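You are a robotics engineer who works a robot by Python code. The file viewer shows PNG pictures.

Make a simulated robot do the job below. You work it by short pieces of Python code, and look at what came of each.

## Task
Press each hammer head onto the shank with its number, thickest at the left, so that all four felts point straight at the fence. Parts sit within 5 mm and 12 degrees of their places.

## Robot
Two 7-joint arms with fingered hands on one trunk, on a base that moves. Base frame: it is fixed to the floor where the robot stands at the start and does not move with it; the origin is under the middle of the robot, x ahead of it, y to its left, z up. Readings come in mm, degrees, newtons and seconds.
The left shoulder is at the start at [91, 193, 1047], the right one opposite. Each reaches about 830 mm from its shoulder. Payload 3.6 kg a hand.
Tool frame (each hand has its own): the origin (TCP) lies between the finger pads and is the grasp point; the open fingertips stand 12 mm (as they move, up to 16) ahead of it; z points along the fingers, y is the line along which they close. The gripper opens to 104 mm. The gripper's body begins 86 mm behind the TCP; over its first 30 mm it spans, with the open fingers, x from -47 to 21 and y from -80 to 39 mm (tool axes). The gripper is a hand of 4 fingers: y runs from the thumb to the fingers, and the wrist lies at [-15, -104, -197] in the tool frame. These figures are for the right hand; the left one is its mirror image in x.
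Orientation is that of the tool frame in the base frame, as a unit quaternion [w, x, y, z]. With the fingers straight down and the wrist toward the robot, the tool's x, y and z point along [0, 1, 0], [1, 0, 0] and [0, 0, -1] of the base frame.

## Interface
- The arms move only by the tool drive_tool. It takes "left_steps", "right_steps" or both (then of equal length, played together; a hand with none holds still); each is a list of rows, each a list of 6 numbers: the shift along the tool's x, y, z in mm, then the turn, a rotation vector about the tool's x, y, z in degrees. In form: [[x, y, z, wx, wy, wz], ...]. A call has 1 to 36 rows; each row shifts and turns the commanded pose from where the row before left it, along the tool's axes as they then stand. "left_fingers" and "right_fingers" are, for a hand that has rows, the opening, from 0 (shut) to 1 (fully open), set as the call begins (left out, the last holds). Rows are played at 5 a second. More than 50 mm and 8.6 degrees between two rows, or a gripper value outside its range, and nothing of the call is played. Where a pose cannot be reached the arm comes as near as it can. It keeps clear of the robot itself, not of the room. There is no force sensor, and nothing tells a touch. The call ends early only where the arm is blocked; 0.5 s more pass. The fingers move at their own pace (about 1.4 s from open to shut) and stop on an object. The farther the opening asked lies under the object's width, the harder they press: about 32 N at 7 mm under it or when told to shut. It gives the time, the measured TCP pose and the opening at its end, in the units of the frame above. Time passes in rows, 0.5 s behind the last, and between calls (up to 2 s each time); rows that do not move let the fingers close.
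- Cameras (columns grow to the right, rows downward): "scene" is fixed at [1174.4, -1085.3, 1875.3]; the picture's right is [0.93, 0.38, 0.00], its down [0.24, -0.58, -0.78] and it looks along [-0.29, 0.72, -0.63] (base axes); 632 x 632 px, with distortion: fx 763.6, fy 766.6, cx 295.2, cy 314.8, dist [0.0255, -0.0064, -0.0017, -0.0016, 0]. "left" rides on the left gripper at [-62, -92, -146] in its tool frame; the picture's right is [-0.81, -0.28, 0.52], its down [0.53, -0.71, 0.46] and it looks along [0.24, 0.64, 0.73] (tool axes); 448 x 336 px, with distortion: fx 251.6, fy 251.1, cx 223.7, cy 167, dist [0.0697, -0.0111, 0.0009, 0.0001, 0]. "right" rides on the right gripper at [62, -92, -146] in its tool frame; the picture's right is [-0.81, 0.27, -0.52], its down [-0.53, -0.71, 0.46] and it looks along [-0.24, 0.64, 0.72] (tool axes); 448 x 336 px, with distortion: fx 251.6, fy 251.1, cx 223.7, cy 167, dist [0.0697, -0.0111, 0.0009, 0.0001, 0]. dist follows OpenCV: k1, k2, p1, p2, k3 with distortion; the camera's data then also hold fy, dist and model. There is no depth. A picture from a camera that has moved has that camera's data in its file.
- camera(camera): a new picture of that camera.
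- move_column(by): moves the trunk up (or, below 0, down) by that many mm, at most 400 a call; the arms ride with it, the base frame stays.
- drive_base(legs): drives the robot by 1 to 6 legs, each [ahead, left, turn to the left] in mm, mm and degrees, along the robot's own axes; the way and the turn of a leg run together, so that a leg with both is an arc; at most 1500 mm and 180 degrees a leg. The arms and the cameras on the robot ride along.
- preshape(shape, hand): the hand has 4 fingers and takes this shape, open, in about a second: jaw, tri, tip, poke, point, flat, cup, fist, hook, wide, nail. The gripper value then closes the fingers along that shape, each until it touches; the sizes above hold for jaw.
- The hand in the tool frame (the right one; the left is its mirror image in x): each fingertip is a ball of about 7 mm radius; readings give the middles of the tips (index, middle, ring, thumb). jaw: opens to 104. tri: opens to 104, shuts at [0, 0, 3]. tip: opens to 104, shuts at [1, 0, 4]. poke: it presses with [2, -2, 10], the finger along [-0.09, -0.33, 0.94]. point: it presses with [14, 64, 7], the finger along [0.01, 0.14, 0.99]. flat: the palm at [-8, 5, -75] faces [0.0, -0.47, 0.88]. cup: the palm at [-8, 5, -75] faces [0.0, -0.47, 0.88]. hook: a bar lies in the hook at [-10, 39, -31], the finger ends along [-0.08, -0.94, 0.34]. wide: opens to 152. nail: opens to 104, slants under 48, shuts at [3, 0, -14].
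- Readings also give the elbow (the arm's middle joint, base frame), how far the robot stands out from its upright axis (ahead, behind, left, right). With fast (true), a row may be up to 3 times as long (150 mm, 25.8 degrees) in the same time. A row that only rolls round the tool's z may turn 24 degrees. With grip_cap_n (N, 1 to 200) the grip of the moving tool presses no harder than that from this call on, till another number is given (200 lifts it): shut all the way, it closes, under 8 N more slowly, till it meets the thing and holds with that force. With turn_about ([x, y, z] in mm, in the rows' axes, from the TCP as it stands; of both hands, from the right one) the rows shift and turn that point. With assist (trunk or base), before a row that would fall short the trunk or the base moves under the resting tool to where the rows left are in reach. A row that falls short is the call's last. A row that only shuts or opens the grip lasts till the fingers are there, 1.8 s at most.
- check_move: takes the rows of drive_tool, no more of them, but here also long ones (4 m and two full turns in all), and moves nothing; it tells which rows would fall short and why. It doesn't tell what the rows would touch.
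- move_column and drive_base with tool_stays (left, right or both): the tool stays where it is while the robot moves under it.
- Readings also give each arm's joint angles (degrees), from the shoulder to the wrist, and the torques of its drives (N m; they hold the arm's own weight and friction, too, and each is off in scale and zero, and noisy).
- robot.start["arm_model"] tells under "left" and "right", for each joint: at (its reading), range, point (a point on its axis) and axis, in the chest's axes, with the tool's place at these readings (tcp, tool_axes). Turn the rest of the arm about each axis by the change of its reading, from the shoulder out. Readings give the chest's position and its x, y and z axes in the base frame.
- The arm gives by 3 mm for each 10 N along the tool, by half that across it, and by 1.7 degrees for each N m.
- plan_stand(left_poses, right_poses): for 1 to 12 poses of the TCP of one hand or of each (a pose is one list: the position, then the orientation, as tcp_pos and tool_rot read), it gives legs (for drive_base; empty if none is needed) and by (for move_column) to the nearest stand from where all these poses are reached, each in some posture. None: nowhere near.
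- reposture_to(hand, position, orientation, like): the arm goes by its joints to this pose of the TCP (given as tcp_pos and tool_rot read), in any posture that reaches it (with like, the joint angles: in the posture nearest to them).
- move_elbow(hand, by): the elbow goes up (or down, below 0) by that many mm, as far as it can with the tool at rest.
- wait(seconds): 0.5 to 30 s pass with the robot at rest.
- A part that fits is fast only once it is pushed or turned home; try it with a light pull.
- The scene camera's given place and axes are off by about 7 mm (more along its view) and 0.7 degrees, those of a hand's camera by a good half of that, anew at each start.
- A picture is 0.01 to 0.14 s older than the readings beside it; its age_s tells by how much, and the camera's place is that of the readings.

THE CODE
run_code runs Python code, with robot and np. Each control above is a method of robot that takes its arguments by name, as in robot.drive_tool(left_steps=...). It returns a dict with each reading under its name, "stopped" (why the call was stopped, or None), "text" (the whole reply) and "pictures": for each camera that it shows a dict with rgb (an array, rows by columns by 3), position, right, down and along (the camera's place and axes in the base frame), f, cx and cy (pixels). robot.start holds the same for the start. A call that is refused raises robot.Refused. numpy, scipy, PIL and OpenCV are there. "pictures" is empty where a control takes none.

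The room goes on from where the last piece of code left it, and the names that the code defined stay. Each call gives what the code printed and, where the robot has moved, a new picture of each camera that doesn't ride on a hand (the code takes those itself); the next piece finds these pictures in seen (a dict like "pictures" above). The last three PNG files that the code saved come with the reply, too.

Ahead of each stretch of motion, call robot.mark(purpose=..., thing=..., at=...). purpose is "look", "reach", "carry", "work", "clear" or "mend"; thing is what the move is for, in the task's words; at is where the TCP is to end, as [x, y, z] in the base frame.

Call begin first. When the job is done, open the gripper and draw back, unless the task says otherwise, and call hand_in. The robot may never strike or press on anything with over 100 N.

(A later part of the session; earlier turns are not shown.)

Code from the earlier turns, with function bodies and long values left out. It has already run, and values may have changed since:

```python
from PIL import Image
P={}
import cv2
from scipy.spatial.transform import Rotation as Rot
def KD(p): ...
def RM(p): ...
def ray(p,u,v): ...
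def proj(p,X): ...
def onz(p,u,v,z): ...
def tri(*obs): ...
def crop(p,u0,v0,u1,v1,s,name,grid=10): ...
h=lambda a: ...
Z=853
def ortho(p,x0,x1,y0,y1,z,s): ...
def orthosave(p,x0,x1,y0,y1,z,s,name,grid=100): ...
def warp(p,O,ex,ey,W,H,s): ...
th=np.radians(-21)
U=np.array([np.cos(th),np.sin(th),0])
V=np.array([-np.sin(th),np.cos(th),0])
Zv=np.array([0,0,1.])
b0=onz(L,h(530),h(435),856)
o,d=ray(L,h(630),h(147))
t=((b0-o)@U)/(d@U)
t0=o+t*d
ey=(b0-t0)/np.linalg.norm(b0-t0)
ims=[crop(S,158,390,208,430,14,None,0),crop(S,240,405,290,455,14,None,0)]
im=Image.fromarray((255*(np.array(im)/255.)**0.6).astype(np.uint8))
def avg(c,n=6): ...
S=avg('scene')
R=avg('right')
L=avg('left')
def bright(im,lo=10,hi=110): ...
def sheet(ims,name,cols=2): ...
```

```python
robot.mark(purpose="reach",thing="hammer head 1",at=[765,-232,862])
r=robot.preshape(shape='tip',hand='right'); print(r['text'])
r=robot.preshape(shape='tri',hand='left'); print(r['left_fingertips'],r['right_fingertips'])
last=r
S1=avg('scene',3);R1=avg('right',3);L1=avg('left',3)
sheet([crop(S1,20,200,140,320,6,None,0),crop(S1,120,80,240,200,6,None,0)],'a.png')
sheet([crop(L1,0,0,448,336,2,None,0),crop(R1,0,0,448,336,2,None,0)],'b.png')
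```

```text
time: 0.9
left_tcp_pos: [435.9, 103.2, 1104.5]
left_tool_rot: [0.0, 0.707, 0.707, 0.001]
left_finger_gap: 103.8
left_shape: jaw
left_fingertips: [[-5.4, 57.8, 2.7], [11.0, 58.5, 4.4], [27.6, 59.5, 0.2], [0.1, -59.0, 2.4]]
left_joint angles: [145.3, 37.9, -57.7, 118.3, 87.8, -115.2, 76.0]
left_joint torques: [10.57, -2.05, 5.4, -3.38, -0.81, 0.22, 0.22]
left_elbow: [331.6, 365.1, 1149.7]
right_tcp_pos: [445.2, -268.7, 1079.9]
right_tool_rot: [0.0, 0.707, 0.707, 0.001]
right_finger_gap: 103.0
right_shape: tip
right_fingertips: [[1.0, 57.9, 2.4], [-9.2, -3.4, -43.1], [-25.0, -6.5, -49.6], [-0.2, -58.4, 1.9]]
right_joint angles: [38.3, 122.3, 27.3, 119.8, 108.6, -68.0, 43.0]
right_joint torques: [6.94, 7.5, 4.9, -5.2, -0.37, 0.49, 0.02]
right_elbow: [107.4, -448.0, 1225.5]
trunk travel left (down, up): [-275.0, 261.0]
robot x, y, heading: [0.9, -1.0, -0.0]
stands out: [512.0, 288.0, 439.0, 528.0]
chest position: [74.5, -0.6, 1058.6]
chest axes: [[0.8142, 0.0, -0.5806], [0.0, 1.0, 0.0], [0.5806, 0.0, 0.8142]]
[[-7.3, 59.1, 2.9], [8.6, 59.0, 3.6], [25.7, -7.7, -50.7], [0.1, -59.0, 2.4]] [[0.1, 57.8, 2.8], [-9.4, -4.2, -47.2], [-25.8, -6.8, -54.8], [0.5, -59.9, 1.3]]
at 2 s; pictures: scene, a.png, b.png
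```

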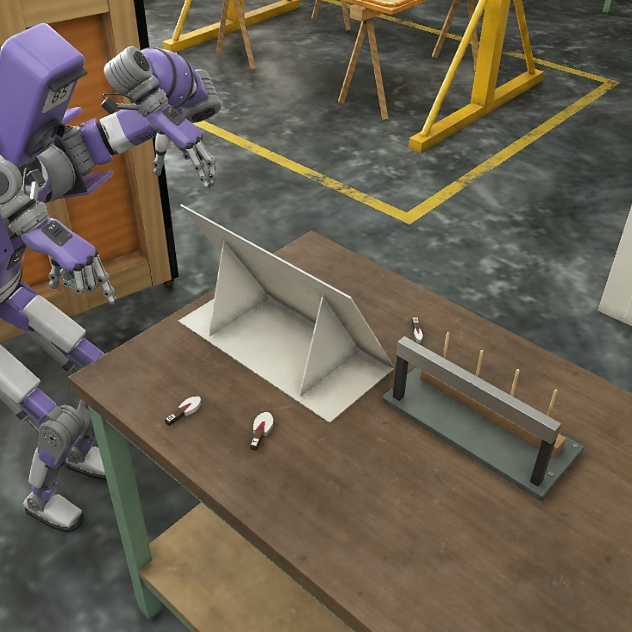

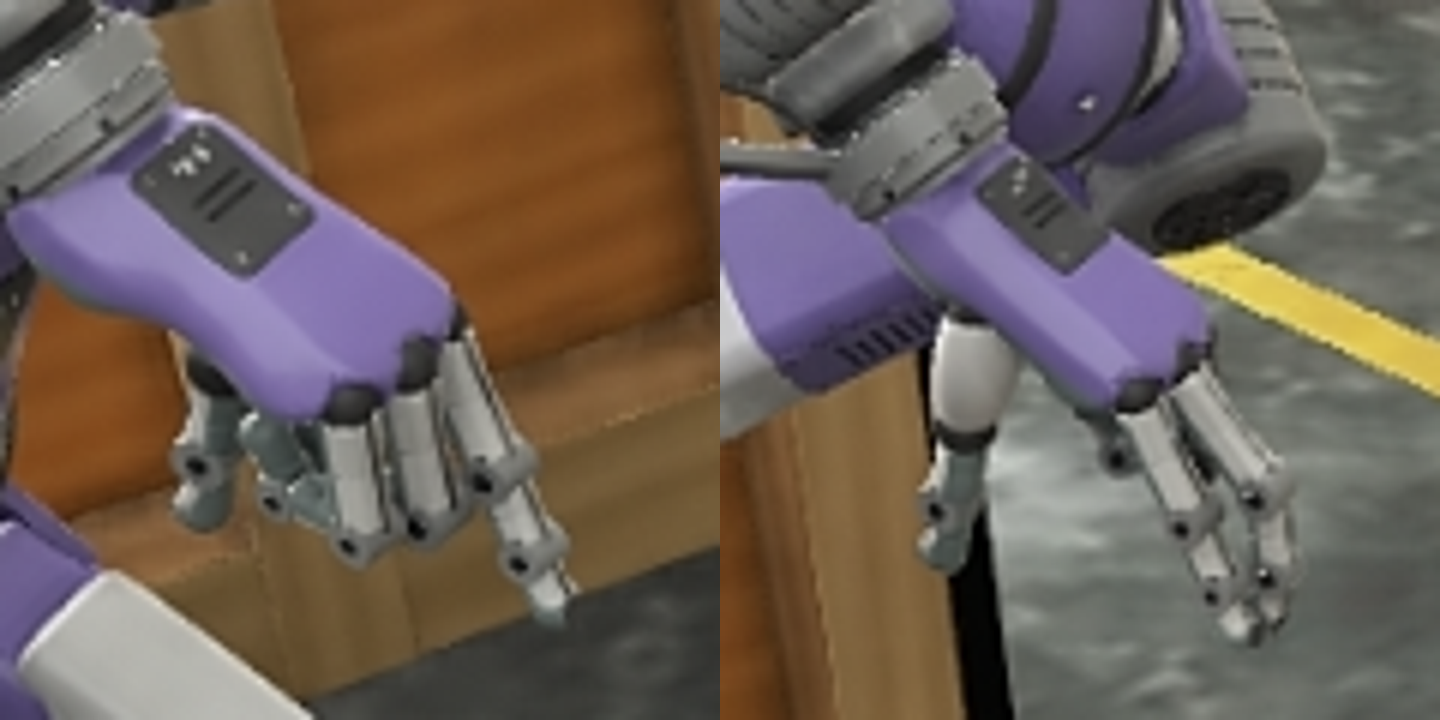

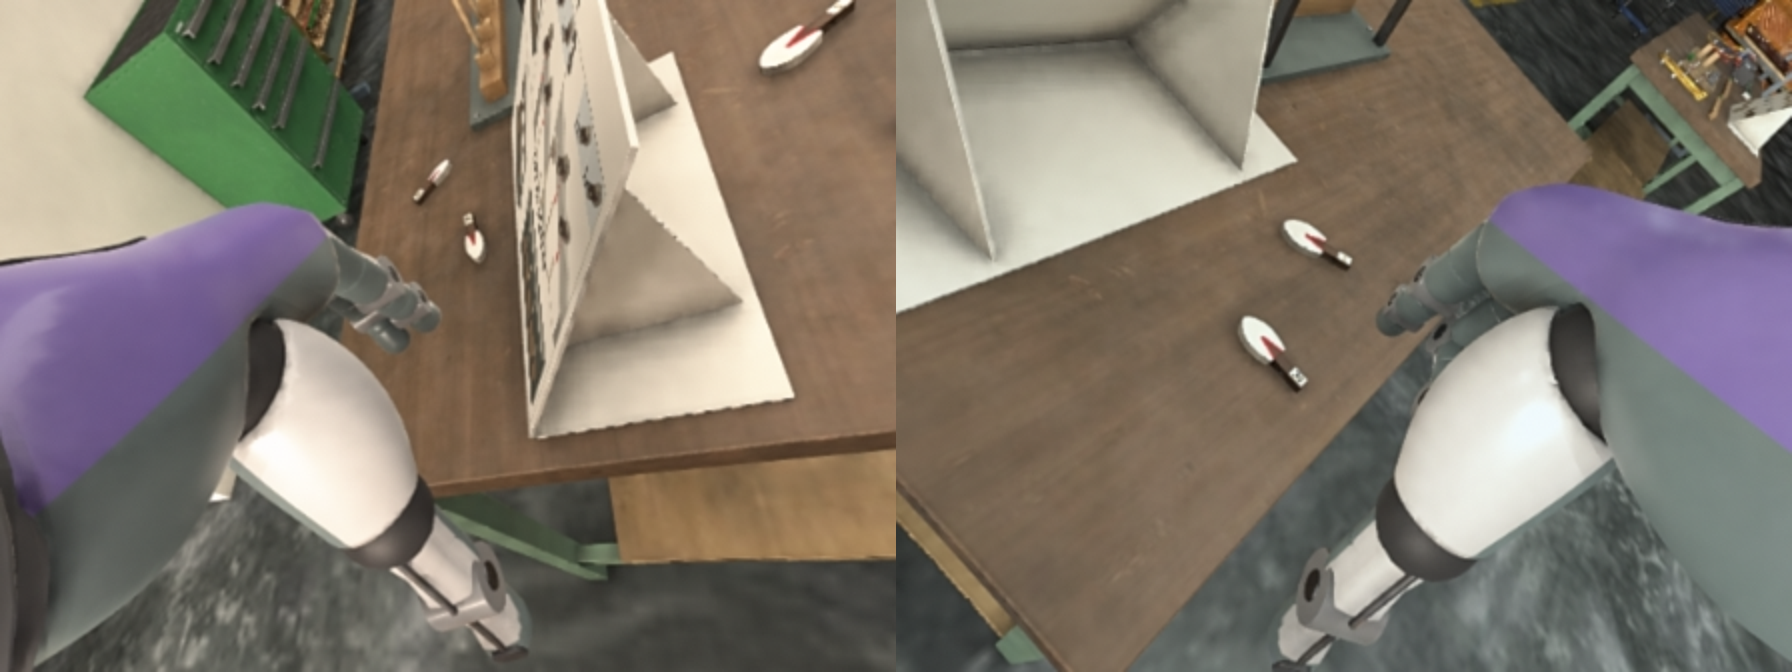

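```python
from scipy.optimize import least_squares
AM=robot.start['arm_model']
def qR(q): return Rot.from_quat([q[1],q[2],q[3],q[0]]).as_matrix()
def Rq(M): q=Rot.from_matrix(M).as_quat(); return [float(q[3]),float(q[0]),float(q[1]),float(q[2])]
def rv(ax,deg): ax=np.array(ax,float); return Rot.from_rotvec(ax/np.linalg.norm(ax)*np.radians(deg)).as_matrix()
def nrm(v): v=np.array(v,float); return v/np.linalg.norm(v)
def pose(hand,r=None):
    r=r or last; return np.array(r[hand+'_tcp_pos'],float),qR(r[hand+'_tool_rot'])
def chest(r=None):
    r=r or last; return np.array(r['chest position'],float),np.array(r['chest axes'],float).T
def fk(hand,q,ch=None):
    m=AM[hand]; Rm=np.eye(3); t=np.zeros(3); pts=[]
    for i in range(7):
        p=np.array(m['point'][i]); pts.append(Rm@p+t)
        Ri=rv(m['axis'][i],q[i]-m['at'][i]); t=t+Rm@(p-Ri@p); Rm=Rm@Ri
    cp,cR=ch or chest()
    return cp+cR@(Rm@np.array(m['tcp'])+t), cR@Rm@np.array(m['tool_axes']).T, np.array([cp+cR@p for p in pts])
def ik(hand,p,Rt,q0,ch=None,w=0.02):
    rg=np.array(AM[hand]['range']); q0=np.clip(np.array(q0,float),rg[:,0]+.5,rg[:,1]-.5)
    def f(q):
        a,b,_=fk(hand,q,ch); return np.r_[a-p,np.degrees(Rot.from_matrix(b@Rt.T).as_rotvec())*3,w*(q-q0)]
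    s=least_squares(f,q0,bounds=(rg[:,0],rg[:,1]),max_nfev=60); return s.x,np.linalg.norm(s.fun[:6])
def frame(y,z):
    z=nrm(z); y=np.array(y,float); y=nrm(y-z*(y@z)); return np.array([np.cross(y,z),y,z]).T
print(fk('right',last['right_joint angles'])[0],last['right_tcp_pos'])
O=np.array([373.,-262,0])
def T(p): p=np.array(p,float); return np.array([(p-O)@U,(p-O)@V,p[2]])
def B_(u,v,z): return O+u*U+v*V+z*Zv
# finger joints from the scene picture
pr,Rr=pose('right')
def onx(u,v,xt):
    o,d=ray(S1,20+u/6-.5,200+v/6-.5); t=(xt-(o-pr)@Rr[:,0])/(d@Rr[:,0]); return (o+t*d-pr)@Rr
for n,a in dict(itip=(550,608,0),iDIP=(520,565,-4),iPIP=(490,480,-3),iMCP=(450,325,6),mMCP=(415,365,-11),mPIP=(420,525,-17),rMCP=(350,405,-28),rPIP=(348,545,-34),rDIP=(272,502,-33),rtip=(262,437,-26),ttip=(198,510,0),tIP=(195,465,-6),tMCP=(205,370,0)).items(): print(n,onx(*a))
sheet([orthosave(S,560,680,-320,-180,864,0.2,None,20),orthosave(R,560,680,-320,-180,864,0.2,None,20),orthosave(S,700,820,-320,-180,864,0.2,None,20),orthosave(R,700,820,-320,-180,864,0.2,None,20)],'a.png')
```

```text
[ 444.92 -270.27 1079.74] [445.3, -268.7, 1079.8]
itip [-0.   66.16 -6.87]
iDIP [ -4.    62.12 -23.6 ]
iPIP [ -3.    56.97 -50.48]
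iMCP [  6.    46.74 -92.97]
mMCP [-11.    46.66 -90.99]
mPIP [-17.    42.   -40.79]
rMCP [-28.    36.97 -86.67]
rPIP [-34.    30.97 -42.85]
rDIP [-33.     7.66 -50.07]
rtip [-26.     3.18 -65.75]
ttip [ -0.   -49.97  -8.23]
tIP [ -6.   -41.24 -30.56]
tMCP [ -0.   -34.91 -60.68]
at 2 s; pictures: a.png
```

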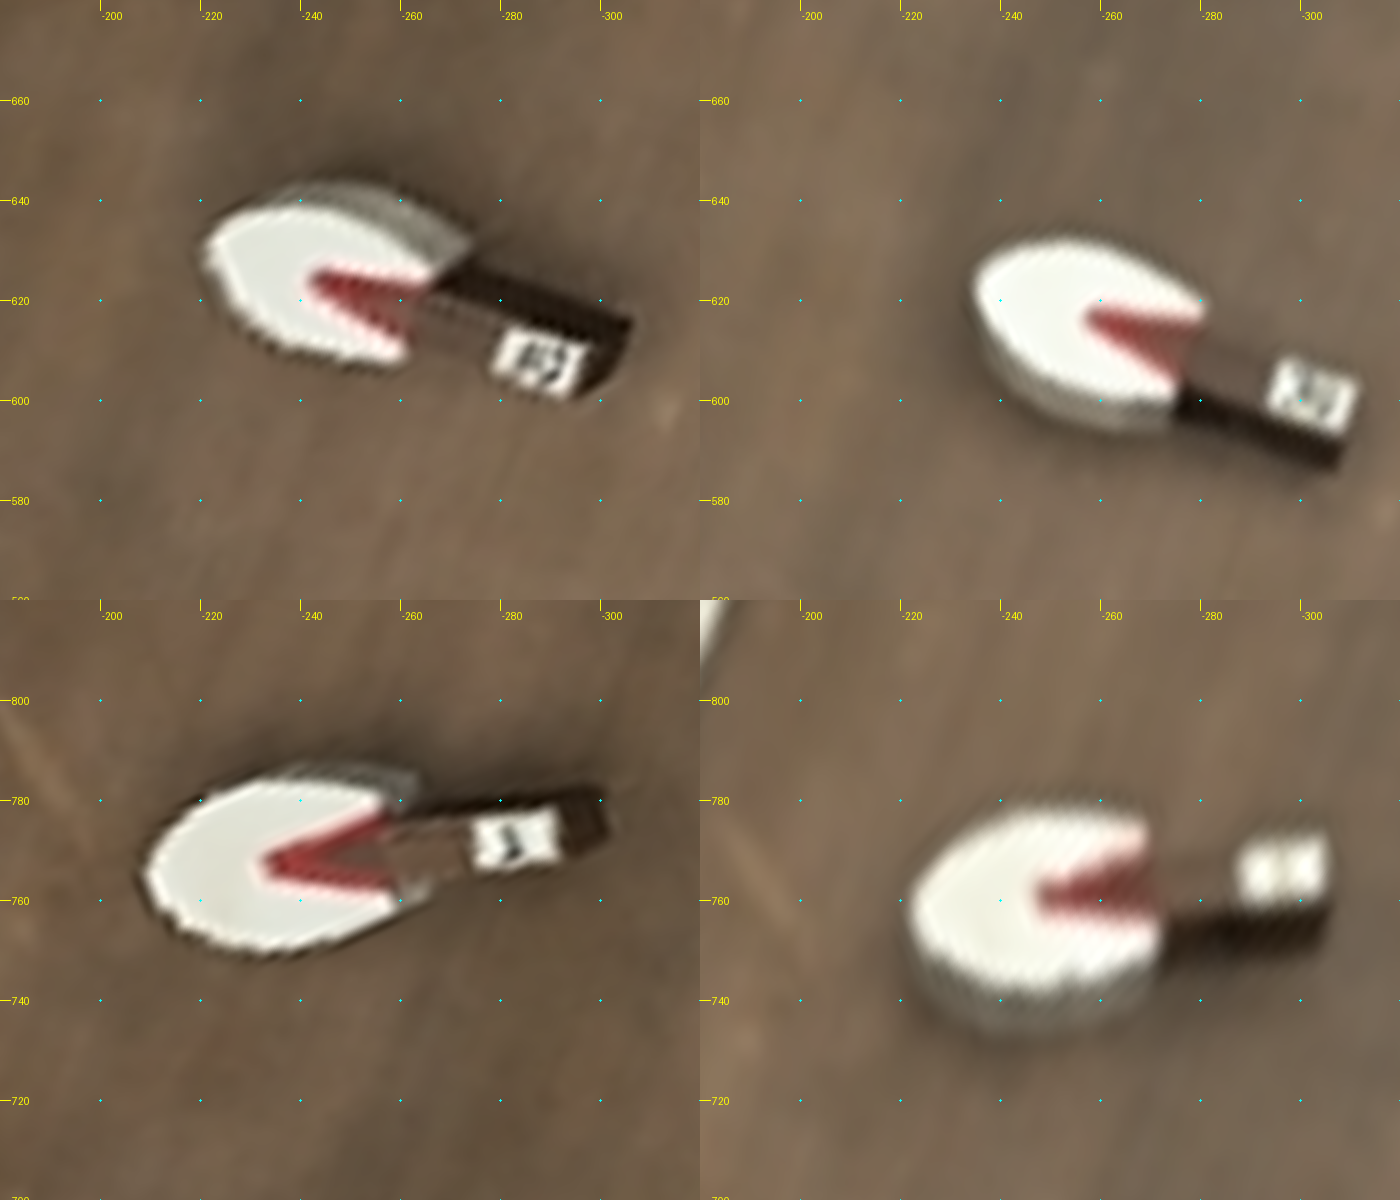

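```python
from scipy.spatial.transform import Slerp
from scipy.interpolate import PchipInterpolator
def path(p0,R0,wps,step=40,rot=7.5,n=None,ease=True):
    """smooth path through waypoints [(p,R),...] -> list of poses"""
    Ps=[np.array(p0,float)]+[np.array(w[0],float) for w in wps]; Rs=[R0]+[w[1] for w in wps]
    d=[max(np.linalg.norm(Ps[i+1]-Ps[i])/step,np.degrees(Rot.from_matrix(Rs[i].T@Rs[i+1]).magnitude())/rot,1e-3) for i in range(len(wps))]
    s=np.r_[0,np.cumsum(d)]
    f=PchipInterpolator(s,np.array(Ps)) if len(wps)>1 else (lambda t:Ps[0]+np.outer(t/s[-1],Ps[1]-Ps[0]))
    sl=Slerp(s,Rot.from_matrix(np.array(Rs)))
    N=n or int(np.ceil(s[-1]))+(1 if ease and s[-1]>2 else 0)
    while True:
        w=np.ones(N)
        if ease and N>3: w[0]=w[-1]=.5
        t=np.clip(np.cumsum(w)/w.sum()*s[-1],0,s[-1])
        out=list(zip(f(t),sl(t).as_matrix()))
        rw=np.array(rows(p0,R0,out))
        if n or (np.linalg.norm(rw[:,:3],axis=1).max()<49 and np.linalg.norm(rw[:,3:],axis=1).max()<8.5): return out
        N+=1
def rows(p0,R0,ps):
    o=[];p=np.array(p0,float);Rm=R0
    for q,Q in ps:
        o.append([float(x) for x in np.r_[Rm.T@(q-p),np.degrees(Rot.from_matrix(Rm.T@Q).as_rotvec())]]);p,Rm=q,Q
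    return o
def headR(a,n):
    a=nrm(a);n=nrm(n-a*(np.dot(n,a)));return a,np.cross(n,a),n
def pinchR(a,tilt=20,n=Zv):
    a,b,n=headR(a,n); t=np.radians(tilt); return frame(-b,-n*np.cos(t)+a*np.sin(t))
aB=nrm([-0.08,1,0]); aA=nrm([0.28,0.96,0])
p0,R0=pose('right')
for nm,g,a in (('B',[766,-298,861],aB),('A',[601,-302,861],aA)):
  for tl in (10,20):
    Rg=pinchR(a,tl); print(nm,tl,ik('right',np.array(g),Rg,last['right_joint angles']))
    c=robot.check_move(right_steps=rows(p0,R0,[(np.array(g)+[0,0,60],Rg),(np.array(g),Rg)])); print(c['text'])
print(robot.plan_stand(right_poses=[[766,-298,861]+Rq(pinchR(aB)),[766,-298,930]+Rq(pinchR(aB)),[601,-302,861]+Rq(pinchR(aA))])['text'])
```

```text
B 10 (array([-53.87, 147.  ,  89.05,  35.76, 101.85, -52.04,  -1.99]), np.float64(5.504121558038539))
right hand would fall short: row 1, 2 (row 1: joint 2 at its end (1 is at the shoulder); short by 16.0 mm and 1.0 degrees; another posture of the arm reaches the last pose; with assist the robot looks for a place from which the rows are in reach)
right fingertips at the last pose, as now bent (base frame): [[823.0, -295.0, 859.0], [763.0, -317.0, 905.0], [761.0, -334.0, 911.0], [706.0, -304.0, 859.0]]
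B 20 (array([-55.22, 147.  ,  89.33,  29.89, 115.63, -52.65,  -9.  ]), np.float64(9.351150082857455))
right hand would fall short: row 1, 2 (row 1: joint 2 at its end (1 is at the shoulder); short by 19.0 mm and 1.0 degrees; the last pose is in reach with the trunk moved by -50.0 mm; with assist the robot looks for a place from which the rows are in reach)
right fingertips at the last pose, as now bent (base frame): [[823.0, -294.0, 859.0], [764.0, -324.0, 902.0], [762.0, -342.0, 904.0], [706.0, -304.0, 859.0]]
A 10 (array([ -9.06, 127.04,  28.14, 103.94,  75.49, -36.53,  75.47]), np.float64(0.022095425824266934))
every row is in reach
right fingertips at the last pose, as now bent (base frame): [[656.0, -319.0, 859.0], [592.0, -318.0, 906.0], [584.0, -334.0, 911.0], [543.0, -286.0, 859.0]]
A 20 (array([ -8.71, 121.61,  27.03, 103.38,  79.98, -28.46,  71.92]), np.float64(0.025446312648724455))
every row is in reach
right fingertips at the last pose, as now bent (base frame): [[656.0, -319.0, 859.0], [590.0, -326.0, 902.0], [582.0, -342.0, 904.0], [543.0, -286.0, 859.0]]
legs: [[150.0, 0.0, 0.0]]
by: 0.0
at 2 s; pictures: scene
```

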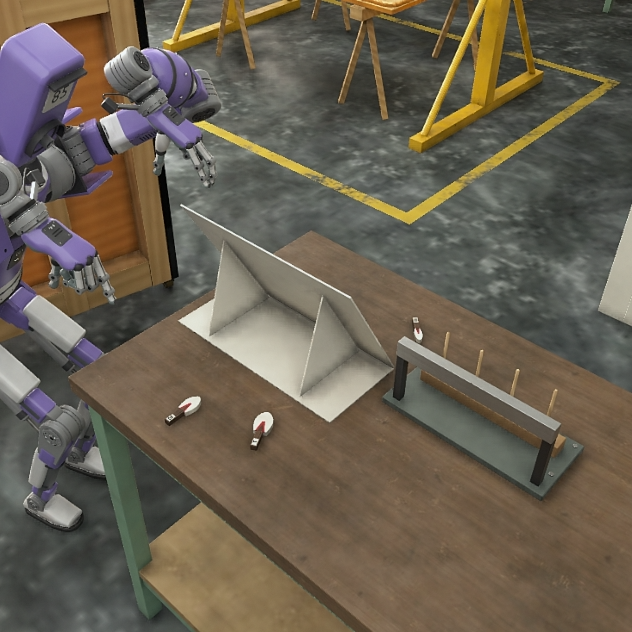

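```python
def ony(p,u,v,y):
    o,d=ray(p,u,v); return o+d*(y-o[1])/d[1]
for n,(u,v,y) in dict(knee=(160,850,-110),toe=(165,1045,-110),headtop=(90,45,0),visor=(170,135,0),chin=(120,240,0),chestbar=(222,350,60),chestbar2=(160,220,60)).items(): print(n,ony(S,h(u),h(v),y))
for n,(u,v) in dict(st_nr=(357,641),st_fr=(660,843),st_fl=(786,737)).items(): print(n,T(onz(S,h(u),h(v),Z)))
print(T(b0),T(t0))
def chest_at(bx,by,hd,up=0):
    cp,cR=chest(robot.start); Rz=rv(Zv,hd); return np.array([bx,by,up])+Rz@cp, Rz@cR
def d_stand(X):
    t=np.array([T(x) for x in X]); du=np.maximum(np.maximum(10-t[:,0],t[:,0]-440),0)
    vb=245; vf=np.clip(435-(t[:,2]-853)*0.577,285,435)
    dv=np.maximum(np.maximum(vb-t[:,1],(t[:,1]-vf)*0.87),0); dz=np.maximum(t[:,2]-1120,0)
    return np.sqrt(du**2+dv**2+dz**2)
def d_table(X):
    t=np.array([T(x) for x in X]); du=np.maximum(-10-t[:,0],0); dv=np.maximum(np.maximum(-15-t[:,1],t[:,1]-700),0); return np.sqrt(du**2+dv**2+np.maximum(t[:,2]-853,0)**2)
def spheres(hand,p,Rt,pts):
    sg=1 if hand=='right' else -1
    loc=np.array([[0,0,0],[-12*sg,10,-70],[-15*sg,-45,-120],[62*sg,-92,-146]]); X=list(p+loc@Rt.T); rad=[25,45,45,25]
    for t in (0,.25,.5,.75,1): X.append(pts[5]*(1-t)+pts[3]*t); rad.append(58)
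    X.append((pts[3]+pts[1])/2); rad.append(58)
    return np.array(X),np.array(rad)
# head frame H: columns a,b,n ; origin at tail end centre
def HR(a,n): return np.array(headR(a,n)).T
def right_on(Hp,H,s=7,tilt=20): return Hp+s*H[:,0], pinchR(H[:,0],tilt,H[:,2])
def left_on(Hp,H,s=26): return Hp+s*H[:,0], frame(-H[:,2],H[:,1])
def solve_ho(ch,x0,qL0,qR0,wpos=None):
    rgL=np.array(AM['left']['range']);rgR=np.array(AM['right']['range'])
    hd=ch[0]+ch[1]@np.array([20,0,290])
    def f(x):
        qL,qr=x[:7],x[7:]
        pl,Rl,ptl=fk('left',qL,ch); pr,Rr,ptr=fk('right',qr,ch)
        n=-Rl[:,1];b=Rl[:,2];a=np.cross(b,n);H=np.array([a,b,n]).T;Hp=pl-26*a
        p1,R1_=right_on(Hp,H)
        res=[(pr-p1),np.degrees(Rot.from_matrix(Rr@R1_.T).as_rotvec())*3,.02*(qL-qL0),.02*(qr-qR0)]
        for q,rg in((qL,rgL),(qr,rgR)): res.append(.5*np.maximum(0,20-np.minimum(q-rg[:,0],rg[:,1]-q)))
        for hand,p,Rt,pts in(('left',pl,Rl,ptl),('right',pr,Rr,ptr)):
            X,rad=spheres(hand,p,Rt,pts); res.append(.3*np.maximum(0,rad+45-d_stand(X))); res.append(.3*np.maximum(0,rad+45-d_table(X)))
            res.append(.3*np.maximum(0,rad+140-np.linalg.norm(X-hd,axis=1))); res.append(.3*np.maximum(0,rad[:9]+170-np.linalg.norm(X[:9]-ch[0]-ch[1]@np.array([0,0,-60]),axis=1)))
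        t=T(pl); res.append([.05*max(0,90-t[0]),.05*max(0,90-t[1]),.01*(t[2]-950)])
        return np.concatenate(res)
    s=least_squares(f,x0,max_nfev=60); x=s.x
    pl,Rl,ptl=fk('left',x[:7],ch); n=-Rl[:,1];b=Rl[:,2];a=np.cross(b,n)
    return s.cost,x,pl,a,b,n
qL0=np.array(last['left_joint angles']);qR0=np.array(last['right_joint angles'])
import time
for st in [(100,0,0),(70,-150,0),(60,-250,0),(60,-300,10)]:
    t_=time.time();ch=chest_at(*st); qg,e=ik('right',np.array([766,-298,861]),pinchR(aB),qR0,ch); qa,e2=ik('right',np.array([601,-302,861]),pinchR(aA),qR0,ch)
    H=HR([0,1,0],nrm([-.8,0,.6])); Hp=np.array([520,-230,980.])
    ql,_=ik('left',*left_on(Hp,H),qL0,ch); qr,_=ik('right',*right_on(Hp,H),qg,ch)
    print(st,qg,e,qa,e2); print('   ',*solve_ho(ch,np.r_[ql,qr],qL0,qg),time.time()-t_)
```

```text
knee [ 219.67 -110.    508.26]
toe [ 138.84 -110.     80.6 ]
headtop [ 268.65    0.   1427.13]
visor [ 335.16    0.   1358.92]
chin [ 256.53    0.   1247.14]
chestbar [ 305.06   60.   1111.68]
chestbar2 [ 258.92   60.   1242.49]
st_nr [ 17.64 255.47 853.  ]
st_fr [438.49 256.89 853.  ]
st_fl [436.58 446.35 853.  ]
[ 17.88 433.18 856.  ] [  17.88  283.23 1116.77]
(100, 0, 0) [-30.52 128.28  47.86  73.57 129.91 -34.29   3.65] 0.035584579479135105 [ 15.42  97.77  14.64 125.4   66.39 -46.86  72.76] 0.02204690111611788
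    3.949135885672032 [143.24  -0.63 -71.49  66.64 114.81 -78.49 105.38   1.57  97.2   73.56 114.45 118.62 -60.21 -15.94] [ 555.86 -238.5  1115.55] [-0.54  0.69 -0.48] [-0.56 -0.72 -0.41] [-0.63  0.05  0.78] 0.5085794925689697
(70, -150, 0) [-30.82 146.73  46.    75.77 118.6  -26.27  31.18] 0.02263333807918274 [-16.7  128.15  43.6  127.75  53.43 -49.55 113.67] 0.03595442183779988
    4.027653390194234 [145.71  26.13 -61.75  82.79  91.18 -95.06  97.83 -17.42 127.08  77.24 113.98  69.56  -9.56  23.05] [ 620.82 -151.93 1168.94] [-0.45  0.69 -0.57] [-0.1  -0.67 -0.73] [-0.89 -0.28  0.37] 0.7127096652984619
(60, -250, 0) [-56.16 147.    89.92  78.77  72.86 -45.87  55.03] 16.69243504580674 [-23.08 147.    52.38 122.6   55.11 -55.26 127.2 ] 0.0349049279318699
    2.4732672856429945 [150.18  34.92 -78.56 100.42  99.47 -91.94 113.35 -46.01 122.7   94.13 124.18  44.79  -8.17  42.33] [ 566.2  -227.15 1078.66] [-0.62  0.67 -0.4 ] [-0.13 -0.59 -0.8 ] [-0.77 -0.45  0.45] 0.5879535675048828
(60, -300, 10) [-33.6  147.    54.14  81.4   87.62 -32.88  67.33] 0.02077743809246298 [-19.99 143.25  48.92 127.18  54.69 -60.86 134.85] 0.03548646516066453
    2.5672827388960524 [150.01  23.63 -84.54  83.78 110.31 -94.49 105.68 -26.98 117.68  70.7  124.05  44.88  -2.66  59.18] [ 565.45 -230.02 1056.82] [-0.77  0.61 -0.21] [-0.26 -0.6  -0.76] [-0.59 -0.52  0.62] 0.6109087467193604
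at 2 s; pictures: none, as the robot has not moved
```

```python
robot.mark(purpose="reach",thing="hammer head 1",at=[766,-298,861])
last=robot.drive_base(legs=[[100,0,0]]); print(last['text'])
R2=avg('right',4);L2=avg('left',4);S2=avg('scene',3)
sheet([crop(L2,0,0,448,336,2,None,0),crop(R2,0,0,448,336,2,None,0)],'b.png')
sheet([orthosave(R2,560,680,-340,-200,864,0.2,None,20),orthosave(R2,700,820,-340,-200,864,0.2,None,20),orthosave(L2,750,870,30,170,864,0.2,None,20),orthosave(L2,890,1010,50,190,864,0.2,None,20)],'a.png')
```

```text
time: 3.5
left_tcp_pos: [534.8, 103.8, 1104.3]
left_tool_rot: [0.0, 0.707, 0.707, 0.001]
left_finger_gap: 102.3
left_shape: tri
left_fingertips: [[-7.3, 59.1, 2.9], [8.6, 59.0, 3.6], [24.9, -7.2, -55.6], [0.0, -60.4, 2.3]]
left_joint angles: [145.3, 37.9, -57.7, 118.3, 87.8, -115.2, 76.0]
left_joint torques: [10.49, -1.2, 5.6, -3.41, -0.82, 0.17, 0.22]
left_elbow: [431.2, 366.8, 1147.9]
right_tcp_pos: [544.6, -269.3, 1080.2]
right_tool_rot: [0.0, 0.706, 0.708, 0.001]
right_finger_gap: 103.9
right_shape: tip
right_fingertips: [[0.1, 57.8, 2.8], [-9.4, -4.2, -47.2], [-25.8, -6.8, -54.8], [0.5, -59.9, 1.3]]
right_joint angles: [38.3, 122.3, 27.3, 119.8, 108.6, -68.0, 43.0]
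right_joint torques: [6.91, 7.51, 5.02, -4.93, -0.39, 0.44, 0.02]
right_elbow: [208.3, -448.8, 1225.5]
trunk travel left (down, up): [-275.0, 261.0]
robot x, y, heading: [101.2, -0.1, -0.1]
stands out: [512.0, 289.0, 438.0, 528.0]
chest position: [173.1, -0.6, 1058.1]
chest axes: [[0.8144, 0.0, -0.5803], [0.0, 1.0, 0.0], [0.5803, 0.0, 0.8144]]
at 3 s; pictures: scene, b.png, a.png
```

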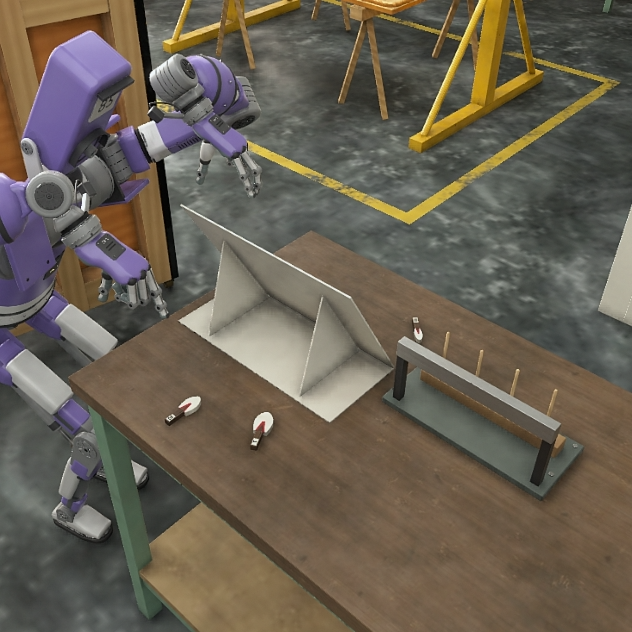

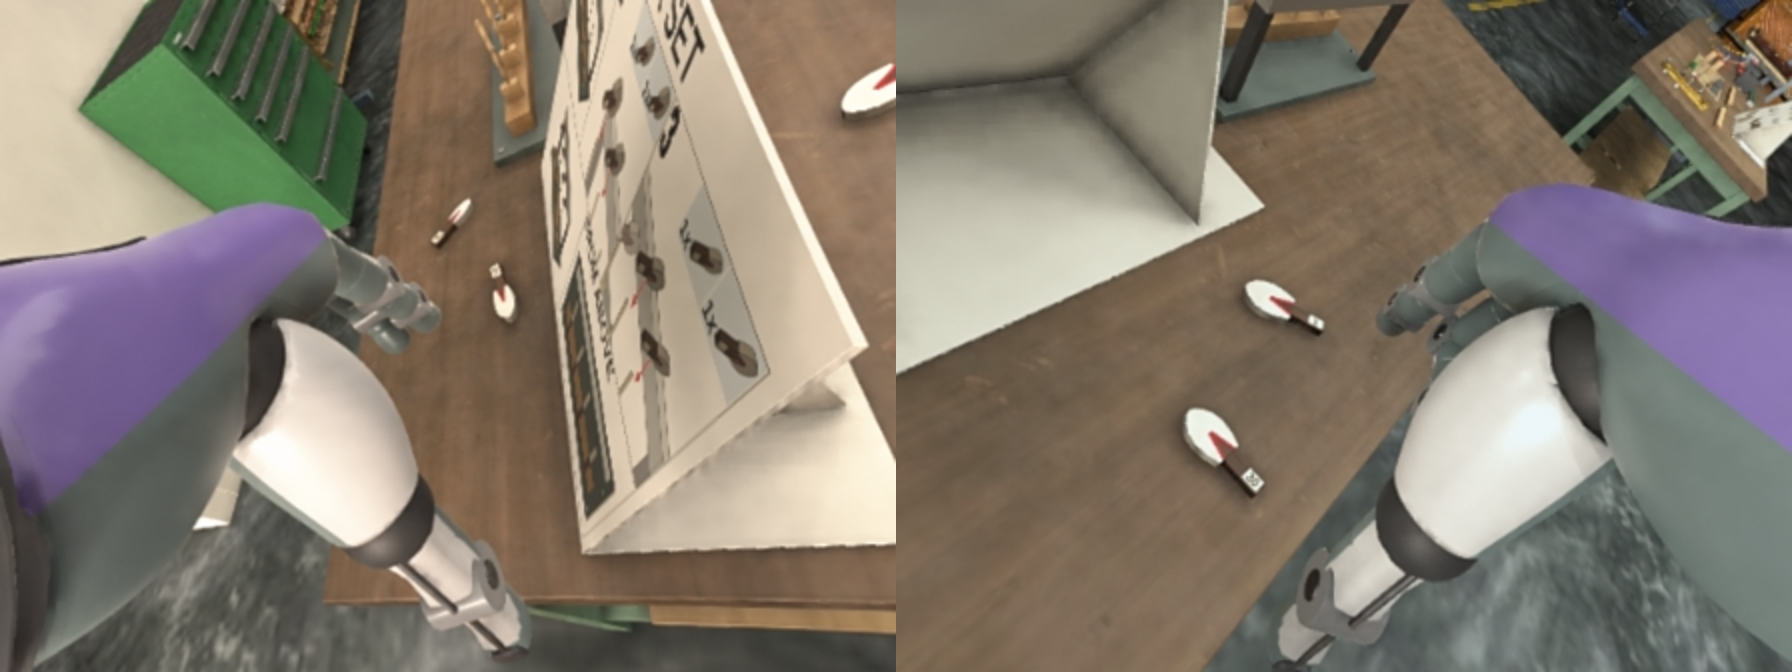

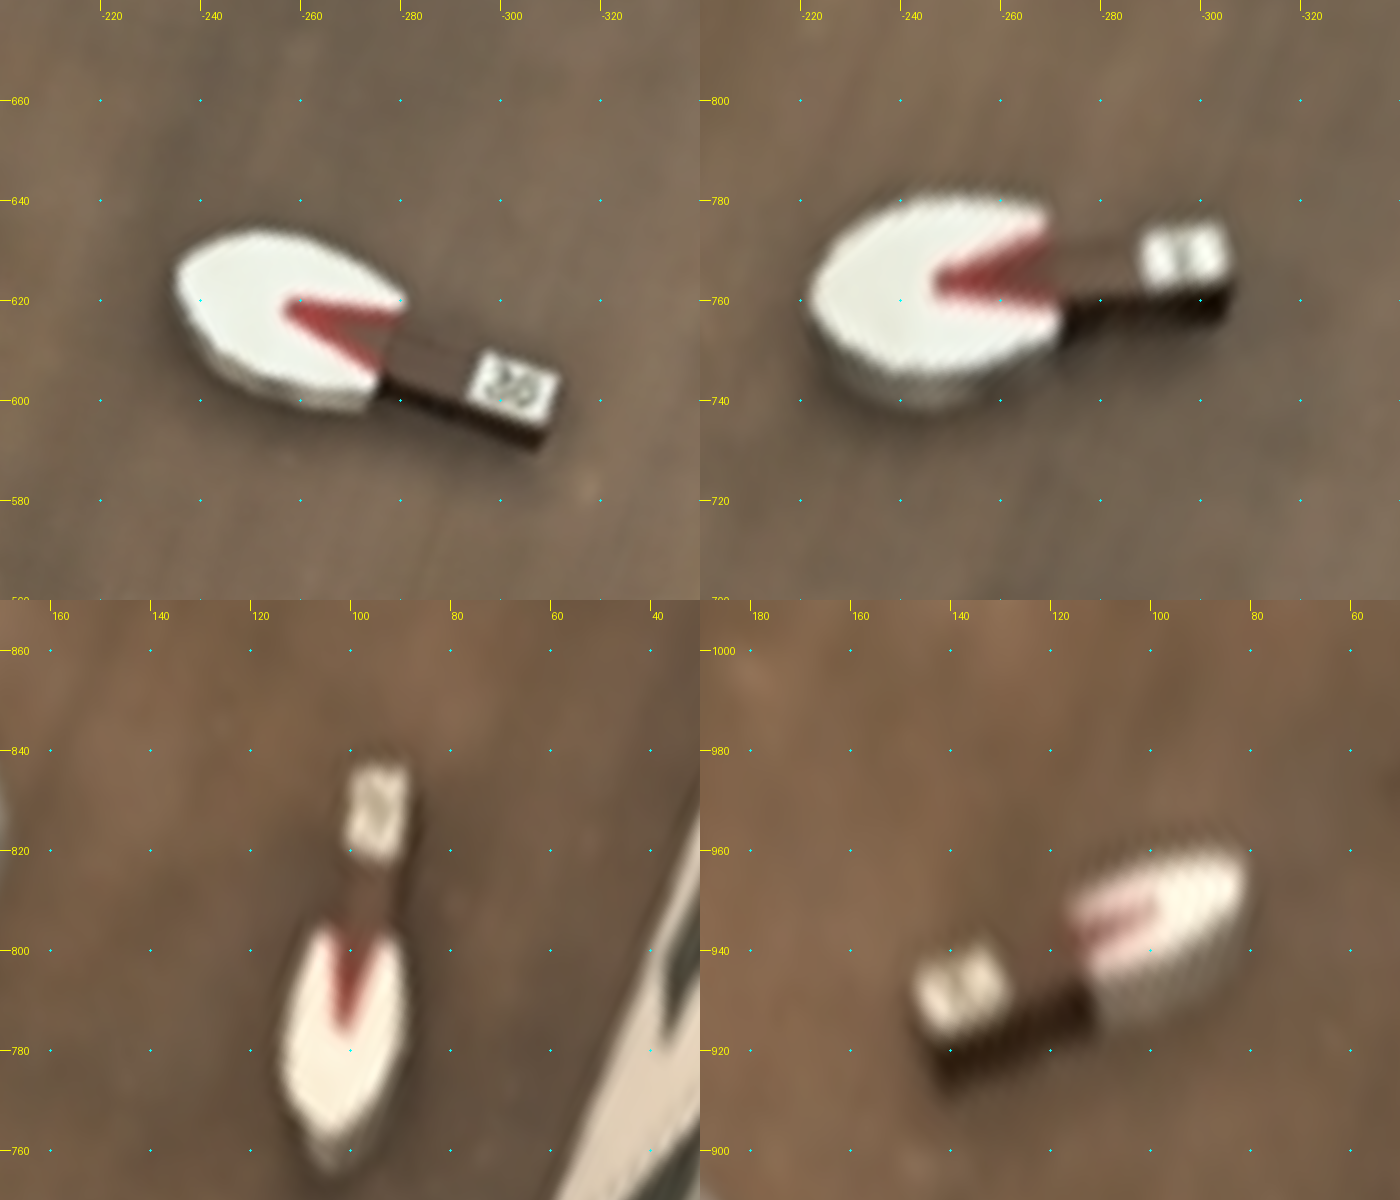

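```python
b0,_=tri((L,h(530),h(435)),(L2,h(581),h(548))); t0,e=tri((L,h(630),h(147)),(L2,h(856),h(346))); print(b0,_,t0,e)
b0=onz(L2,h(581),h(548),858)
o,d=ray(L2,h(856),h(346)); t=((b0-o)@U)/(d@U); t0=o+t*d; print(b0,t0)
ey=nrm(b0-t0)
warp(L2,t0+U*430,-U,ey,440,310,0.35).save('a.png')
crop(L2,270,0,400,270,5,None,0).rotate(90,expand=True).save('b.png')
print(tri((R,h(402),h(377)),(R2,h(1252-896),h(481))))
```

```text
[548.5  138.04 849.06] [0.3, 0.3] [ 492.5    -4.53 1115.62] [0.2, 0.2]
[546.18 136.21 858.  ] [ 492.2    -4.41 1116.49]
(array([ 602.69, -303.54,  860.72]), [0.0, 0.0])
at 3 s; pictures: a.png, b.png
```

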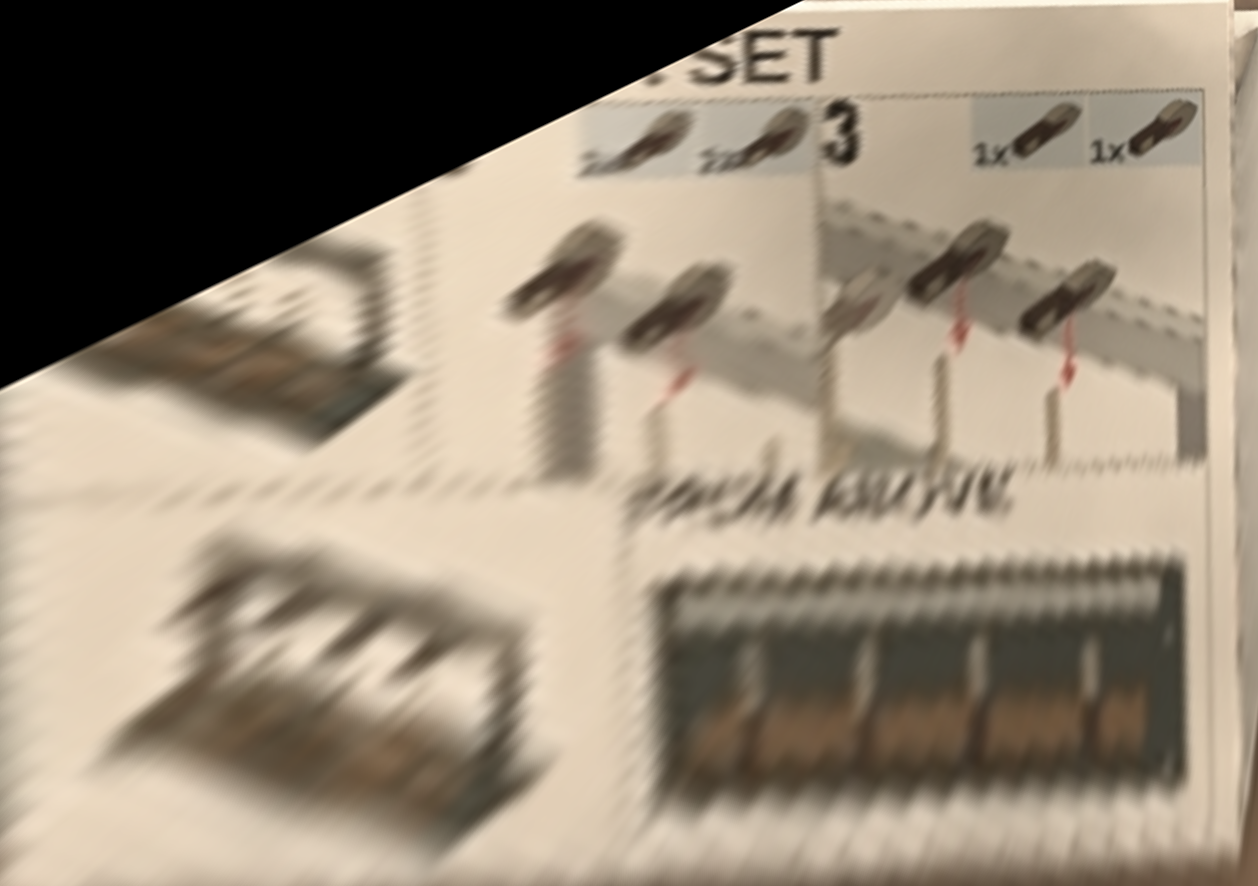

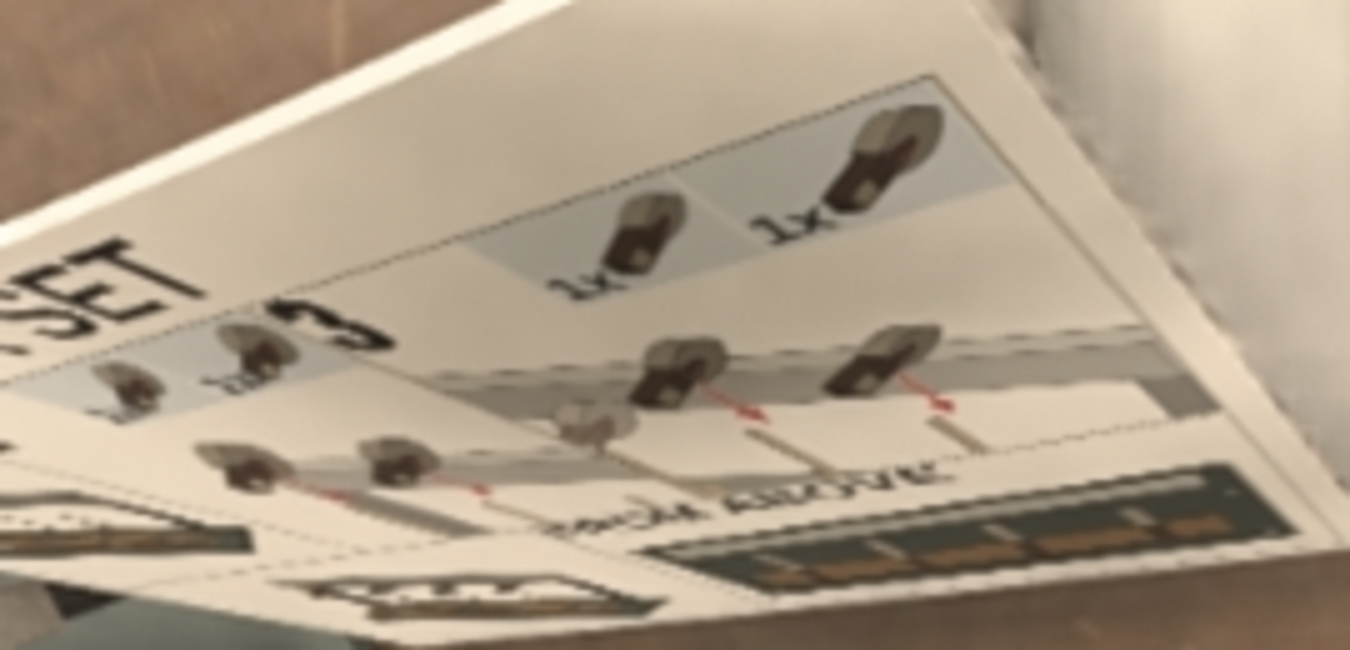

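```python
CMD={}
def go(left=None,right=None,lf=None,rf=None,step=40,rot=7.5,check=False,tail=0,n=None,**kw):
    global last
    wp={k:v for k,v in (('left',left),('right',right)) if v is not None}
    st={k:CMD.get(k) or pose(k) for k in wp}
    N=n or max(len(path(*st[k],wp[k],step,rot)) for k in wp)
    a={}
    for k in wp:
        ps=path(*st[k],wp[k],step,rot,n=N); a[k+'_steps']=rows(*st[k],ps)+[[0.]*6]*tail
    if check:
        c=robot.check_move(**a); print(N,'rows:',c['text']); return c
    if lf is not None: a['left_fingers']=lf
    if rf is not None: a['right_fingers']=rf
    last=robot.drive_tool(**a,**kw)
    print('t',last['time'],'rows',N,'stopped',last['stopped'])
    for k in wp:
        p,Rm=pose(k); tp,tR=wp[k][-1]
        print(k,p,'err',p-tp,np.degrees(Rot.from_matrix(Rm@tR.T).as_rotvec()),'gap',last[k+'_finger_gap'],'q',last[k+'_joint angles'],'tips',last[k+'_fingertips'])
    return last
gB=np.array([768.5,-298,859.]); RB=pinchR(aB,20)
pre=gB-RB[:,2]*65
go(right=[(pre,RB)],check=True)
robot.mark(purpose="reach",thing="hammer head 1",at=gB.tolist())
go(right=[(pre,RB)],rf=0.5); print(last['text'])
R3=avg('right',4)
crop(R3,0,0,448,336,3,'b.png',50); crop(R3,120,150,240,270,9,'a.png')
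```

```text
9 rows: every row is in reach
right fingertips at the last pose, as now bent (base frame): [[828.0, -316.0, 917.0], [768.0, -346.0, 960.0], [767.0, -364.0, 962.0], [711.0, -325.0, 918.0]]
t 5.9 rows 9 stopped None
right [ 771.  -321.8  918.6] err [ 0.73 -1.64 -1.48] [ 0.05  0.19 -0.01] gap 51.5 q [-25.3, 128.7, 48.2, 67.5, 134.0, -43.5, -0.2] tips [[-0.2, 32.9, 4.1], [-9.4, -4.2, -47.2], [-25.8, -6.8, -54.8], [0.3, -34.8, 3.2]]
time: 5.9
left_tcp_pos: [536.5, 103.6, 1106.1]
left_tool_rot: [0.0, 0.707, 0.707, 0.001]
left_finger_gap: 102.3
left_shape: tri
left_fingertips: [[-7.3, 59.1, 2.9], [8.6, 59.0, 3.6], [24.9, -7.2, -55.6], [0.0, -60.4, 2.3]]
left_joint angles: [145.3, 37.9, -57.7, 118.3, 87.8, -115.2, 76.0]
left_joint torques: [10.16, -1.48, 5.35, -3.36, -0.81, 0.21, 0.23]
left_elbow: [432.7, 365.2, 1148.6]
right_tcp_pos: [771.0, -321.8, 918.6]
right_tool_rot: [-0.129, 0.668, 0.723, 0.117]
right_finger_gap: 51.5
right_shape: tip
right_fingertips: [[-0.2, 32.9, 4.1], [-9.4, -4.2, -47.2], [-25.8, -6.8, -54.8], [0.3, -34.8, 3.2]]
right_joint angles: [-25.3, 128.7, 48.2, 67.5, 134.0, -43.5, -0.2]
right_joint torques: [15.96, 5.0, 6.5, -3.66, 0.38, 0.45, -0.05]
right_elbow: [384.9, -421.4, 1135.5]
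right joints allow a turn about the tool's z of: [80.0, -40.0]
trunk travel left (down, up): [-275.0, 261.0]
robot x, y, heading: [101.5, -0.1, -0.1]
stands out: [724.0, 288.0, 438.0, 509.0]
chest position: [175.8, 0.0, 1058.8]
chest axes: [[0.8142, 0.0, -0.5805], [0.0, 1.0, 0.0], [0.5805, 0.0, 0.8142]]
at 6 s; pictures: scene, b.png, a.png
```

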